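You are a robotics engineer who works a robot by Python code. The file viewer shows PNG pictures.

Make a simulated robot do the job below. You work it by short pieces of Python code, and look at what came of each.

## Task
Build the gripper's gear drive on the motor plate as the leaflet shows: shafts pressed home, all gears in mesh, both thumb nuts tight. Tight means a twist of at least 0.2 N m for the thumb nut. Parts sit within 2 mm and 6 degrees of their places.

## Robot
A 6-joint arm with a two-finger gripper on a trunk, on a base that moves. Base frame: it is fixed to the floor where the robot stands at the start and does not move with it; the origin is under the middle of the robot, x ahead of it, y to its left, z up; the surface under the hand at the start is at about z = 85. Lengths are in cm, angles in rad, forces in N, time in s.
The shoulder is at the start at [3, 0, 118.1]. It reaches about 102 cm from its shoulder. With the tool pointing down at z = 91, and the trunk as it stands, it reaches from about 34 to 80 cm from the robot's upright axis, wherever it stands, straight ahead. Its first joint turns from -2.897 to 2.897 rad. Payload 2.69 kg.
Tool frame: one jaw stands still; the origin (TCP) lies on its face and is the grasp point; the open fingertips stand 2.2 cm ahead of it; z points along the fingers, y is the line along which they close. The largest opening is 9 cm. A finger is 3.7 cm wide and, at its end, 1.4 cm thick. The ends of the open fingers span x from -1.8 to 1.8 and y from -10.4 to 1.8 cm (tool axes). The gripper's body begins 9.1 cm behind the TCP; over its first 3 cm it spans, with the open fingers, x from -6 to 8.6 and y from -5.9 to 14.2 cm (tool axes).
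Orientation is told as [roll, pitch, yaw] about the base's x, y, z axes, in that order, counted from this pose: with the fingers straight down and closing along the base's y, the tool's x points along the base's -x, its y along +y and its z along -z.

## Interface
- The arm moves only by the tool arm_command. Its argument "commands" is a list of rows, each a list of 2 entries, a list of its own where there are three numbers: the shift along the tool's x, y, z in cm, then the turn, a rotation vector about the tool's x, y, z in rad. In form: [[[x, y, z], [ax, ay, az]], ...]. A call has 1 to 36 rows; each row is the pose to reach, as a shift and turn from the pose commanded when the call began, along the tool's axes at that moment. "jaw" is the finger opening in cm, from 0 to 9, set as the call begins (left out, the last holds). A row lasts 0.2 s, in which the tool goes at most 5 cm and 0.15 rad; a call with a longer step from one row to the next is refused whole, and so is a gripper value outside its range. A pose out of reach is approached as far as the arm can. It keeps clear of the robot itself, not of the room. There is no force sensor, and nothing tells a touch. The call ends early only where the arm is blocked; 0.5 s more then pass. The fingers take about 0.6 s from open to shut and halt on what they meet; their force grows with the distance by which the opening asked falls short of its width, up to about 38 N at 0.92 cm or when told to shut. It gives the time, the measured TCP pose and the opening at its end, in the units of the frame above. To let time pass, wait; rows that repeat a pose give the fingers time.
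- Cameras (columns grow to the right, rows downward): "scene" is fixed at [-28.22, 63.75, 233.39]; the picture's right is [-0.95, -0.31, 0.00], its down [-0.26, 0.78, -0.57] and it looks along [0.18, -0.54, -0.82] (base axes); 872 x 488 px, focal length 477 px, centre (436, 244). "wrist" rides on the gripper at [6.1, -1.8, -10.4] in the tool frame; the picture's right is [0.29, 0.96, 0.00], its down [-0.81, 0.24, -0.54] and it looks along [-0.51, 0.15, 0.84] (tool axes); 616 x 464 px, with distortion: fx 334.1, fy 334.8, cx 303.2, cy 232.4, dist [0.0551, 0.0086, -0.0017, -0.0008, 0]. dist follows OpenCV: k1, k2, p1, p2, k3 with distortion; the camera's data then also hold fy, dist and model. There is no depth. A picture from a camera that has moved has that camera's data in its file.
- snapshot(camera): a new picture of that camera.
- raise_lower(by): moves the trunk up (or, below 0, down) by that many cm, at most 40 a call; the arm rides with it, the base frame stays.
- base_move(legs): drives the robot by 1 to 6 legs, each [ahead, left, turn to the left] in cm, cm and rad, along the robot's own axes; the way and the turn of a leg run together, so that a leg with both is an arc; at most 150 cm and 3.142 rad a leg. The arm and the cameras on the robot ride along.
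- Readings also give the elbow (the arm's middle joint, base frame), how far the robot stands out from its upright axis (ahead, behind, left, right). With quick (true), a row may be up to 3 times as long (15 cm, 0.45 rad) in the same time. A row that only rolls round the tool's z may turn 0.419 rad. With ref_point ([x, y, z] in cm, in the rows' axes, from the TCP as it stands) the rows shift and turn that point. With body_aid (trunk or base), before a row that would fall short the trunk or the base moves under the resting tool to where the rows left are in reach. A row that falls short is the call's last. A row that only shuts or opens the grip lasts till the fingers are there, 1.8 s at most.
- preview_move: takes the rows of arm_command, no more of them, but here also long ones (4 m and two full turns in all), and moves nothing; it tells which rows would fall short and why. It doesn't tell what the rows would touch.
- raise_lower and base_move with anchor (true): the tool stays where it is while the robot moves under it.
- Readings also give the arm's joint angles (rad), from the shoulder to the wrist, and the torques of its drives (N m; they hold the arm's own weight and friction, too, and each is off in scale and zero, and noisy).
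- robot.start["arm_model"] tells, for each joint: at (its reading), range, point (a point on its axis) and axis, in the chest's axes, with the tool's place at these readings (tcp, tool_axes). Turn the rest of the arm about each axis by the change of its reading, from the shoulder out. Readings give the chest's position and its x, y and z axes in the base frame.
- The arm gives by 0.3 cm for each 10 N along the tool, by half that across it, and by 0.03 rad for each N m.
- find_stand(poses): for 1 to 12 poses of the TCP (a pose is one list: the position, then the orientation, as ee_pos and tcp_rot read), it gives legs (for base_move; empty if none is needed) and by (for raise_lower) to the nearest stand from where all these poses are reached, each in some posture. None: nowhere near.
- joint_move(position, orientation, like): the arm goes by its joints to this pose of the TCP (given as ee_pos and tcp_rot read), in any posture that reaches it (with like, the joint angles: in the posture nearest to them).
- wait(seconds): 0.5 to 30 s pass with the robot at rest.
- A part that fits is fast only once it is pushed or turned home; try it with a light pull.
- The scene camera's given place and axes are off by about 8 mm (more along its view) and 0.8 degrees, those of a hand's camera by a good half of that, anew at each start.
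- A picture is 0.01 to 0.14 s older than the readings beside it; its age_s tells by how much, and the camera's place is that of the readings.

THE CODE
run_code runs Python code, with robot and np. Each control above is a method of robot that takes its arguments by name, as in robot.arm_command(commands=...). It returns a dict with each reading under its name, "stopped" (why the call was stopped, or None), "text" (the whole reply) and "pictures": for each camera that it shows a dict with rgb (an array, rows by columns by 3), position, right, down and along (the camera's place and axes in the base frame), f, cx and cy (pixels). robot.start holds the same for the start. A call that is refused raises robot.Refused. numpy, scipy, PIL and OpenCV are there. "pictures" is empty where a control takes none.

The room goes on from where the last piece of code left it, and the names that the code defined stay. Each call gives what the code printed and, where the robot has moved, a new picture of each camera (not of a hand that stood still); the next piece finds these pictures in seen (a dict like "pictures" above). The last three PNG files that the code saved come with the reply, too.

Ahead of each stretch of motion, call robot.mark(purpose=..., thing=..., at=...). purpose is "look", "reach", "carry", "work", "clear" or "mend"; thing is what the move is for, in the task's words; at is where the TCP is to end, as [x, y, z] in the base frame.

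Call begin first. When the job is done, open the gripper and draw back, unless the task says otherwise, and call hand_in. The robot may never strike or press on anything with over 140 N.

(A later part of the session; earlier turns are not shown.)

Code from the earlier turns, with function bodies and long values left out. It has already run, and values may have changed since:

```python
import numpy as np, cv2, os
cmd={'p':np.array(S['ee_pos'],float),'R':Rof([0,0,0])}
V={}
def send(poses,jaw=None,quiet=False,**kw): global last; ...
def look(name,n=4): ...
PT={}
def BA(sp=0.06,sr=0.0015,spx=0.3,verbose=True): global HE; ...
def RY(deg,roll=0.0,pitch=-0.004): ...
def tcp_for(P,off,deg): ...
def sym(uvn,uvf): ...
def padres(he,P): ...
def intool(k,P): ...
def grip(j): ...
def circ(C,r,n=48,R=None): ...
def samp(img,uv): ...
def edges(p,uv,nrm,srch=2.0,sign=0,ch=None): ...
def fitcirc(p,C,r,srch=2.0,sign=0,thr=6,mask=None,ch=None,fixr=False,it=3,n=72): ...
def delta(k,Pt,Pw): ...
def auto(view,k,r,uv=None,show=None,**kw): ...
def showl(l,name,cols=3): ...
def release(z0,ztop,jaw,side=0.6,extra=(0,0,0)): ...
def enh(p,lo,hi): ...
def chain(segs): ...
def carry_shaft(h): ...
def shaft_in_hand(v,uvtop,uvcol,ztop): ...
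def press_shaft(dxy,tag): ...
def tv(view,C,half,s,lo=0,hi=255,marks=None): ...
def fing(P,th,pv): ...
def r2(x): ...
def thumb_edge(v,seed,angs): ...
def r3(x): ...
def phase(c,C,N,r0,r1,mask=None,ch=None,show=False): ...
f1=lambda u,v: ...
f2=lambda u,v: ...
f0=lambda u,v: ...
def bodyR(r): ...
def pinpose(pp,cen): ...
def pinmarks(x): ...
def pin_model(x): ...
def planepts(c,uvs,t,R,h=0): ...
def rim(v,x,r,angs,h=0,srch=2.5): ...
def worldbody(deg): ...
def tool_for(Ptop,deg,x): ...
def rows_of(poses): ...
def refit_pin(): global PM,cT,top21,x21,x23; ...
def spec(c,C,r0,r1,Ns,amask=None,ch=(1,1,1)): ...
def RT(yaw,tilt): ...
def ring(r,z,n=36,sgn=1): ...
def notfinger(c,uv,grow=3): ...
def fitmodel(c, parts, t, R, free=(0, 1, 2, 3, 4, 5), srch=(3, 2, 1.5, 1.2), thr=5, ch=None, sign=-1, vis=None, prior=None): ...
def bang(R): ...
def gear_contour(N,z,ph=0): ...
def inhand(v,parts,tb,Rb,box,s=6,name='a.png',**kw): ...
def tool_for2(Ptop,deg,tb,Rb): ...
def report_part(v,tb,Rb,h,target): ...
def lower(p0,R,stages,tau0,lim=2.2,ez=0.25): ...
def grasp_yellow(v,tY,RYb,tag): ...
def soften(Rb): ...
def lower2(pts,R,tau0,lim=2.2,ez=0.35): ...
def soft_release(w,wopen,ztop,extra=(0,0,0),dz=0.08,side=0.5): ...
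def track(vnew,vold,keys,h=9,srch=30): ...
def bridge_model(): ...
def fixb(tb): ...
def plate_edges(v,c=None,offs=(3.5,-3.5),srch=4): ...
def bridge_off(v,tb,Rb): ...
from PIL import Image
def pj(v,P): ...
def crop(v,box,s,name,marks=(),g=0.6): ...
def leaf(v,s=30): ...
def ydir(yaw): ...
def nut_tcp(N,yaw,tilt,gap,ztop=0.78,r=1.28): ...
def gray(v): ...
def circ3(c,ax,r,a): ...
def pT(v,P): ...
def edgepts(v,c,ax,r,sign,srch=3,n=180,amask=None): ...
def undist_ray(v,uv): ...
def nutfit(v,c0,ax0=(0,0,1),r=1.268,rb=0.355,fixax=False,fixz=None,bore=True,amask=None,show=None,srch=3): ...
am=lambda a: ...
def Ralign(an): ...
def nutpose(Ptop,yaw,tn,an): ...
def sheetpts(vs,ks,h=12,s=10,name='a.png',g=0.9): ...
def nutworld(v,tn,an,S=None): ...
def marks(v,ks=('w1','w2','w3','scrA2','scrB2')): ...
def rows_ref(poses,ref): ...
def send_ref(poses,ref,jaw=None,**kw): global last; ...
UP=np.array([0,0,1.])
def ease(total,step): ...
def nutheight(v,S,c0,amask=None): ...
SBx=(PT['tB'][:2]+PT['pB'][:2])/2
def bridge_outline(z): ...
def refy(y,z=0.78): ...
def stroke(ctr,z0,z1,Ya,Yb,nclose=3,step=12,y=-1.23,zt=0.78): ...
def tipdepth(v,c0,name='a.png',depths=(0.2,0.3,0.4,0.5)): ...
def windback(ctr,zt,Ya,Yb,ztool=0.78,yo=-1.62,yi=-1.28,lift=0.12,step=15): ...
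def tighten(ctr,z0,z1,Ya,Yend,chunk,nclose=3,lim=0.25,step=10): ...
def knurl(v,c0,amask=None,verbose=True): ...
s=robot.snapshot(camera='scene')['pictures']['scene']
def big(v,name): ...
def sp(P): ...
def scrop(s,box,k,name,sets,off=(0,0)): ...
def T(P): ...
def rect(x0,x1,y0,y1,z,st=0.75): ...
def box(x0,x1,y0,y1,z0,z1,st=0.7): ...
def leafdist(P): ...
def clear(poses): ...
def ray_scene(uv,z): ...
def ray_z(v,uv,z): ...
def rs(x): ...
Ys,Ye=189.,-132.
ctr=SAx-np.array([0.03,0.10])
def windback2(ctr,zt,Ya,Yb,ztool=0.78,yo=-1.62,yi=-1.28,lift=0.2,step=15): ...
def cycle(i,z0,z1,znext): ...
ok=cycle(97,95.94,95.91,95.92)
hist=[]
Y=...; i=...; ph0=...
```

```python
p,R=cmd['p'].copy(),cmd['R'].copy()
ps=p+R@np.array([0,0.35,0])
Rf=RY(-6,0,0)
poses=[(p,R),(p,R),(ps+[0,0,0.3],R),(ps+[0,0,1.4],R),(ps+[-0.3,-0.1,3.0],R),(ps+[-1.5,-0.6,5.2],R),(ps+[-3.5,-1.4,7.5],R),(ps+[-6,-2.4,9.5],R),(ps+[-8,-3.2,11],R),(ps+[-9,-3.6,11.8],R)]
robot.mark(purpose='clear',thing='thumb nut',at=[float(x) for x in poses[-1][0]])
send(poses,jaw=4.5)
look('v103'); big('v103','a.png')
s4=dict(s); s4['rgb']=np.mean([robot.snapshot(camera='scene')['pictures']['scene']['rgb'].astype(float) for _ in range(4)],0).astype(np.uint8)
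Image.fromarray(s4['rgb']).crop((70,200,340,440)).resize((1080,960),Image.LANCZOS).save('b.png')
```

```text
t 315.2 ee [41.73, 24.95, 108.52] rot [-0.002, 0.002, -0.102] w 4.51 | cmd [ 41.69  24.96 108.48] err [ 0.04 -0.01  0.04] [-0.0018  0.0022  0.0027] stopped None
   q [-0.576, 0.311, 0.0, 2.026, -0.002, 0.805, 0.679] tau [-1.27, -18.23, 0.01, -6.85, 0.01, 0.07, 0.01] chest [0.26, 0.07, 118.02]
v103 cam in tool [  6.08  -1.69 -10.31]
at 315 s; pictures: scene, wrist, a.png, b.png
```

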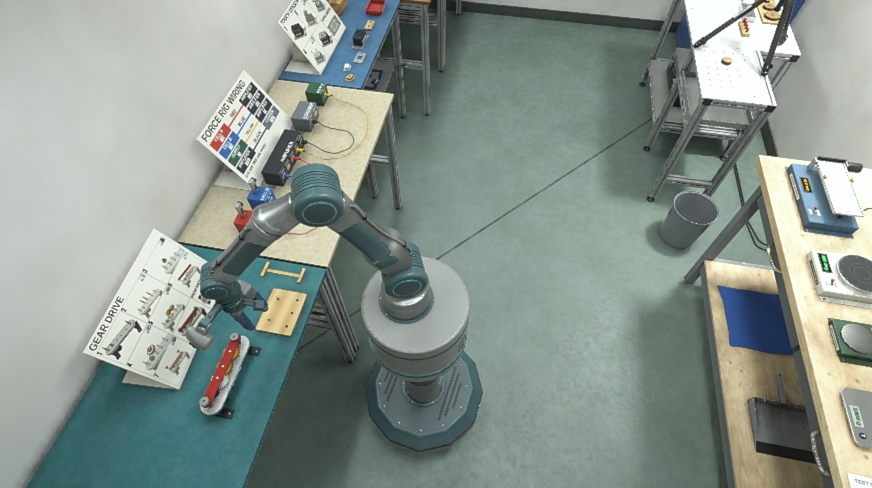

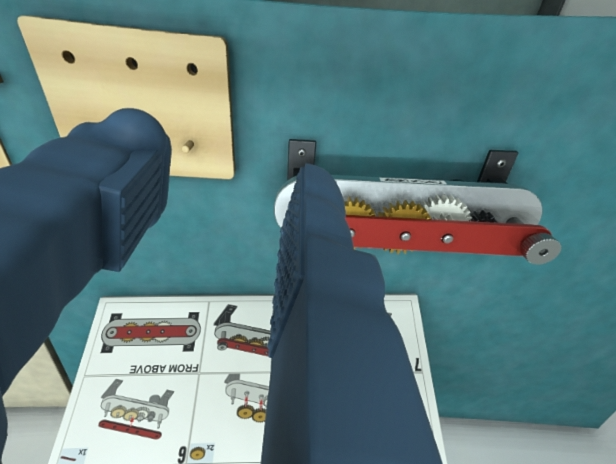

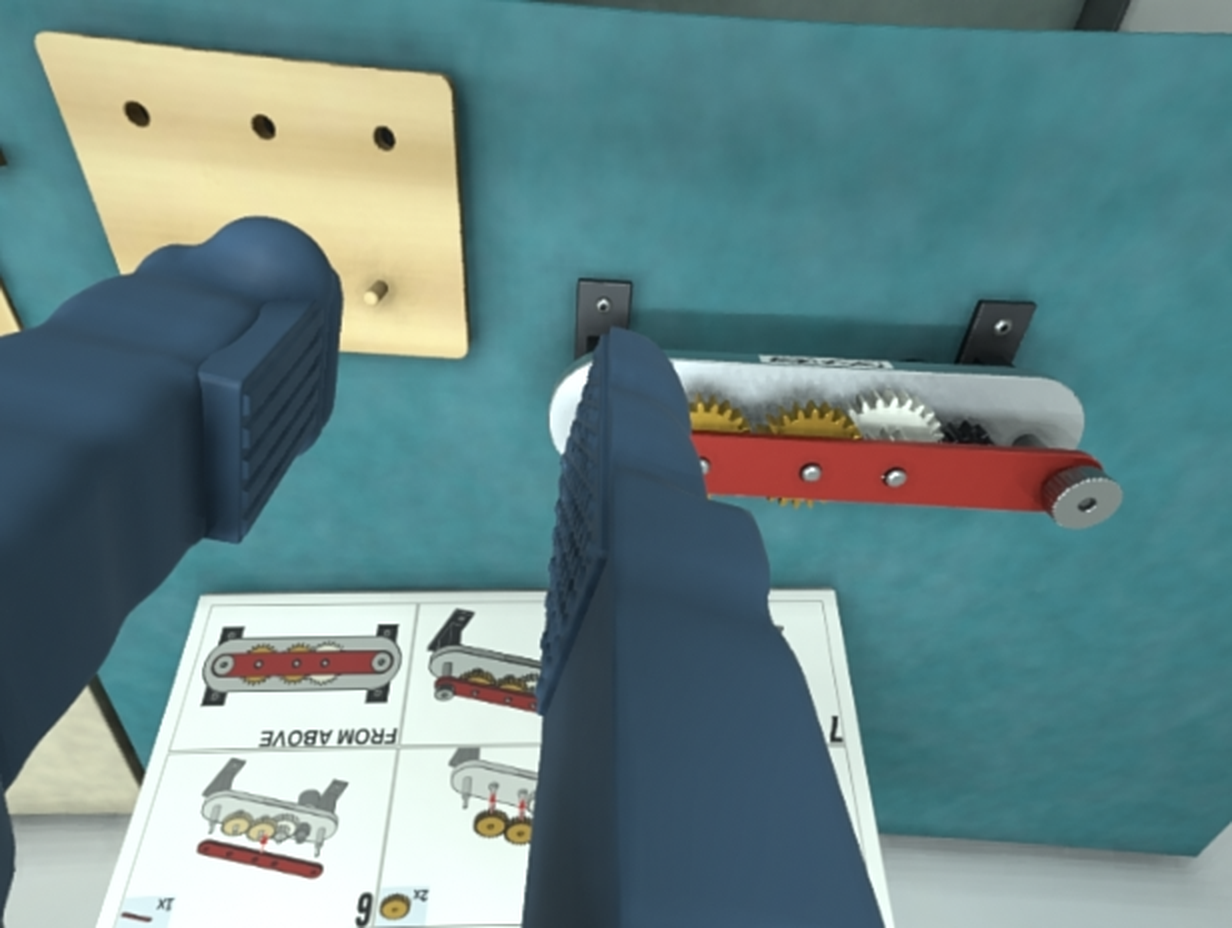

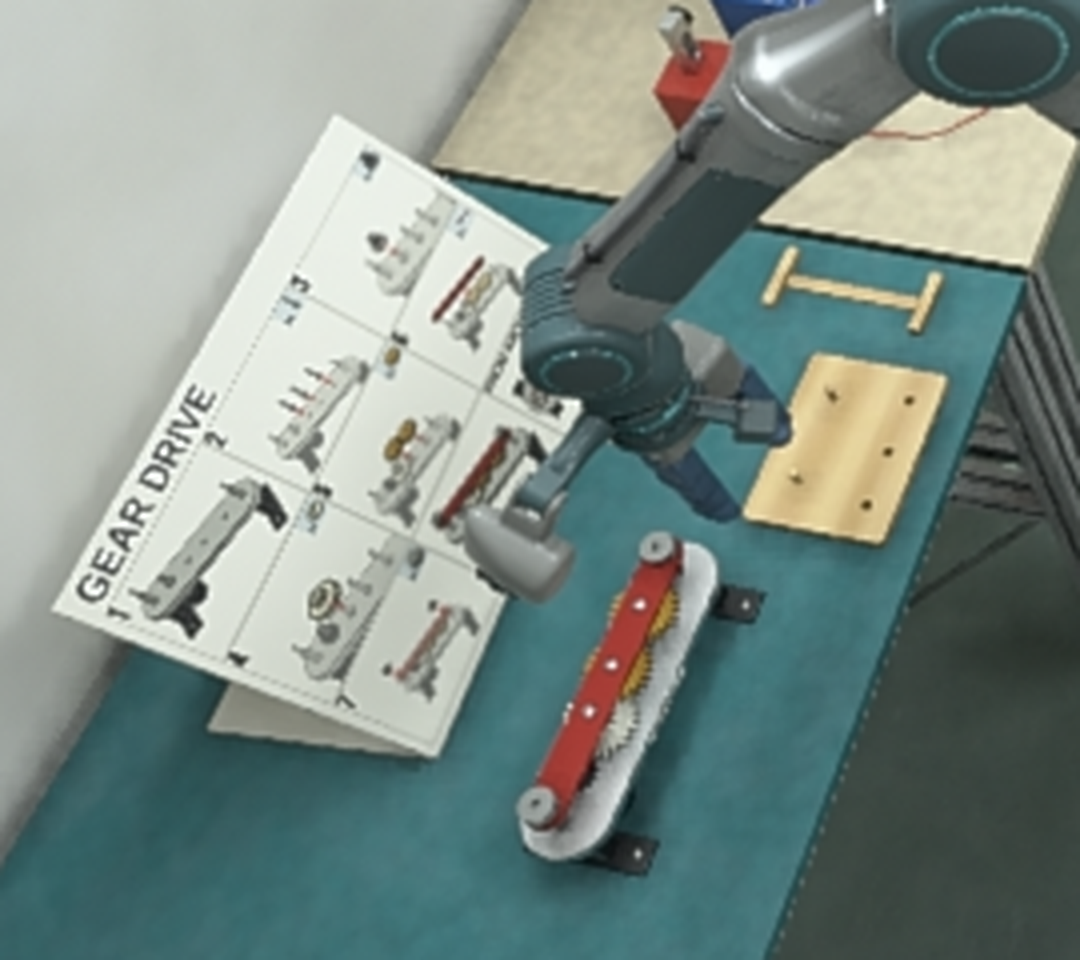

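```python
marks('v103',('scrA','scrB')); marks('v102',('scrA',)); BA(verbose=False)
a=np.linspace(0,2*np.pi,60,endpoint=False); C6=np.c_[np.cos(a),np.sin(a),0*a]
M=np.r_[np.r_[PT['h1'][:2],93.68]+2.6*C6,np.r_[PT['h2'][:2],93.68]+2.6*C6,np.r_[SBx,95.90]+1.3*C6[::2],np.array([np.r_[PT[h][:2],94.83] for h in('h1','h2','h3')])]
crop('v103',(335,175,575,275),6,'a.png',marks=pj('v103',M),g=0.75)
crop('v102',(305,100,616,245),5,'b.png',marks=pj('v102',M),g=0.75)
crop('v103',(395,185,575,275),8,'c.png',g=0.6)
```

```text
v103 scrA r 0.147 n 72 sd 0.008 uv [301.1 153.1] off [ 0.1  -0.05  0.  ]
v103 scrB r 0.159 n 72 sd 0.009 uv [501.5 163.6] off [0.06 0.04 0.  ]
v102 scrA r 0.173 n 72 sd 0.007 uv [272.4  60.6] off [0.01 0.07 0.  ]
cost 174.5 HE [ 0.2101  0.5456 -0.0643 -0.0033 -0.007  -0.0024] sd [0.0179 0.0183 0.1206 0.0007 0.0006 0.0007]
at 315 s; pictures: a.png, b.png, c.png
```

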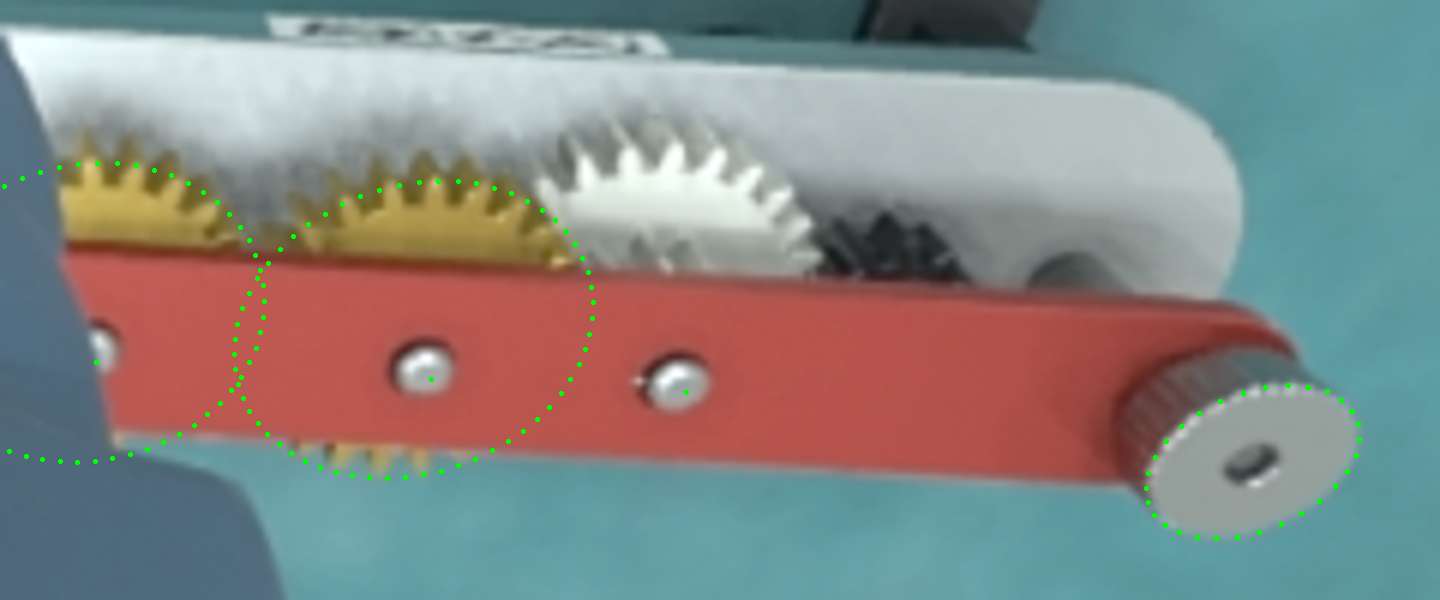

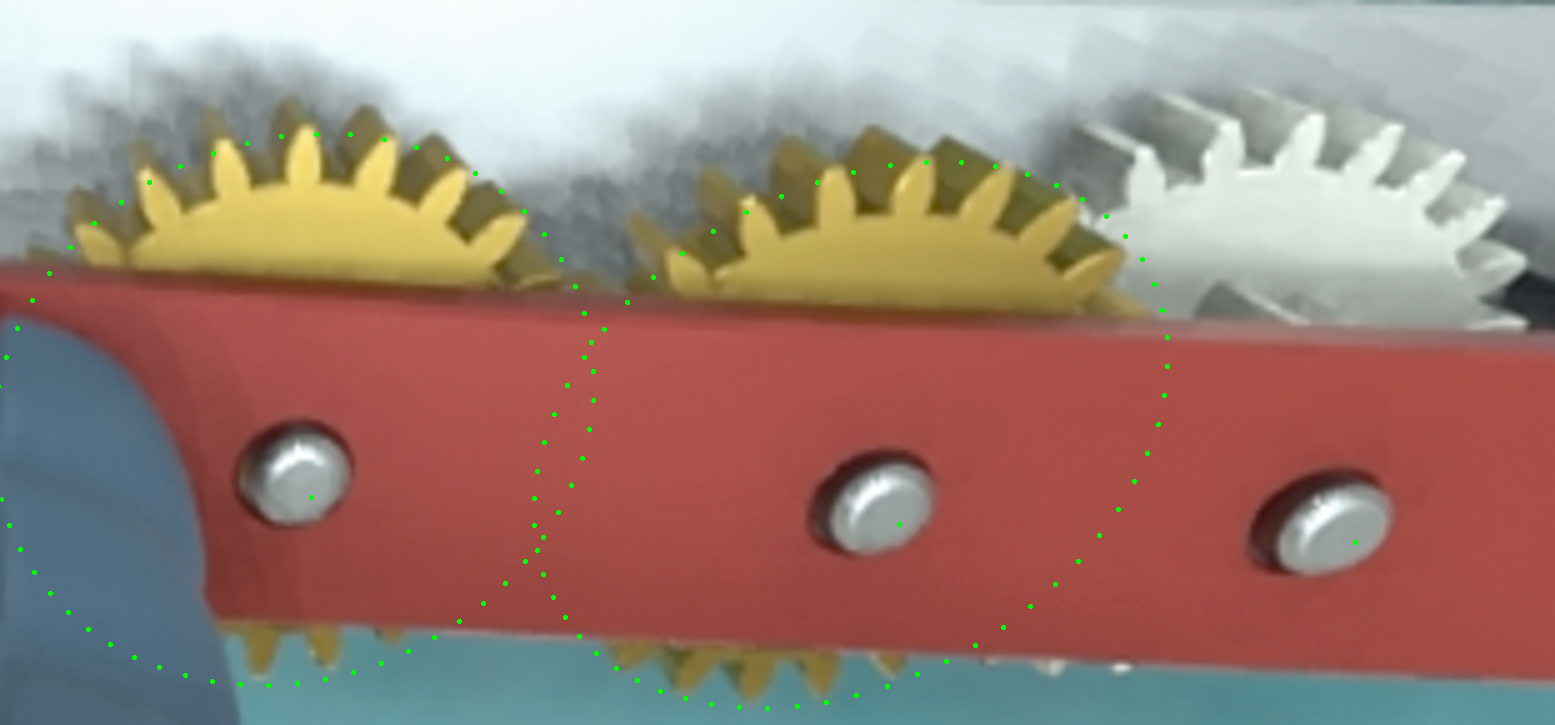

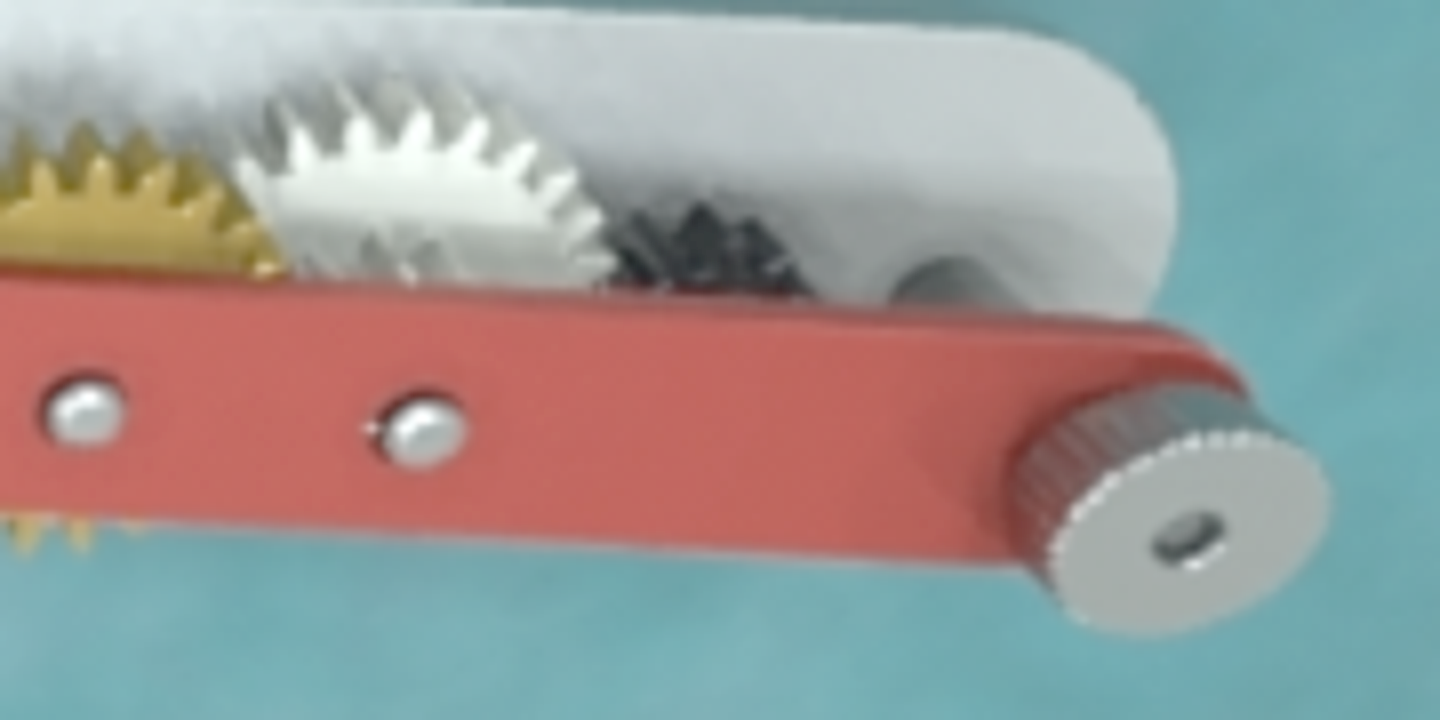

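Request:
hand_in()

```text
Handed in.
```

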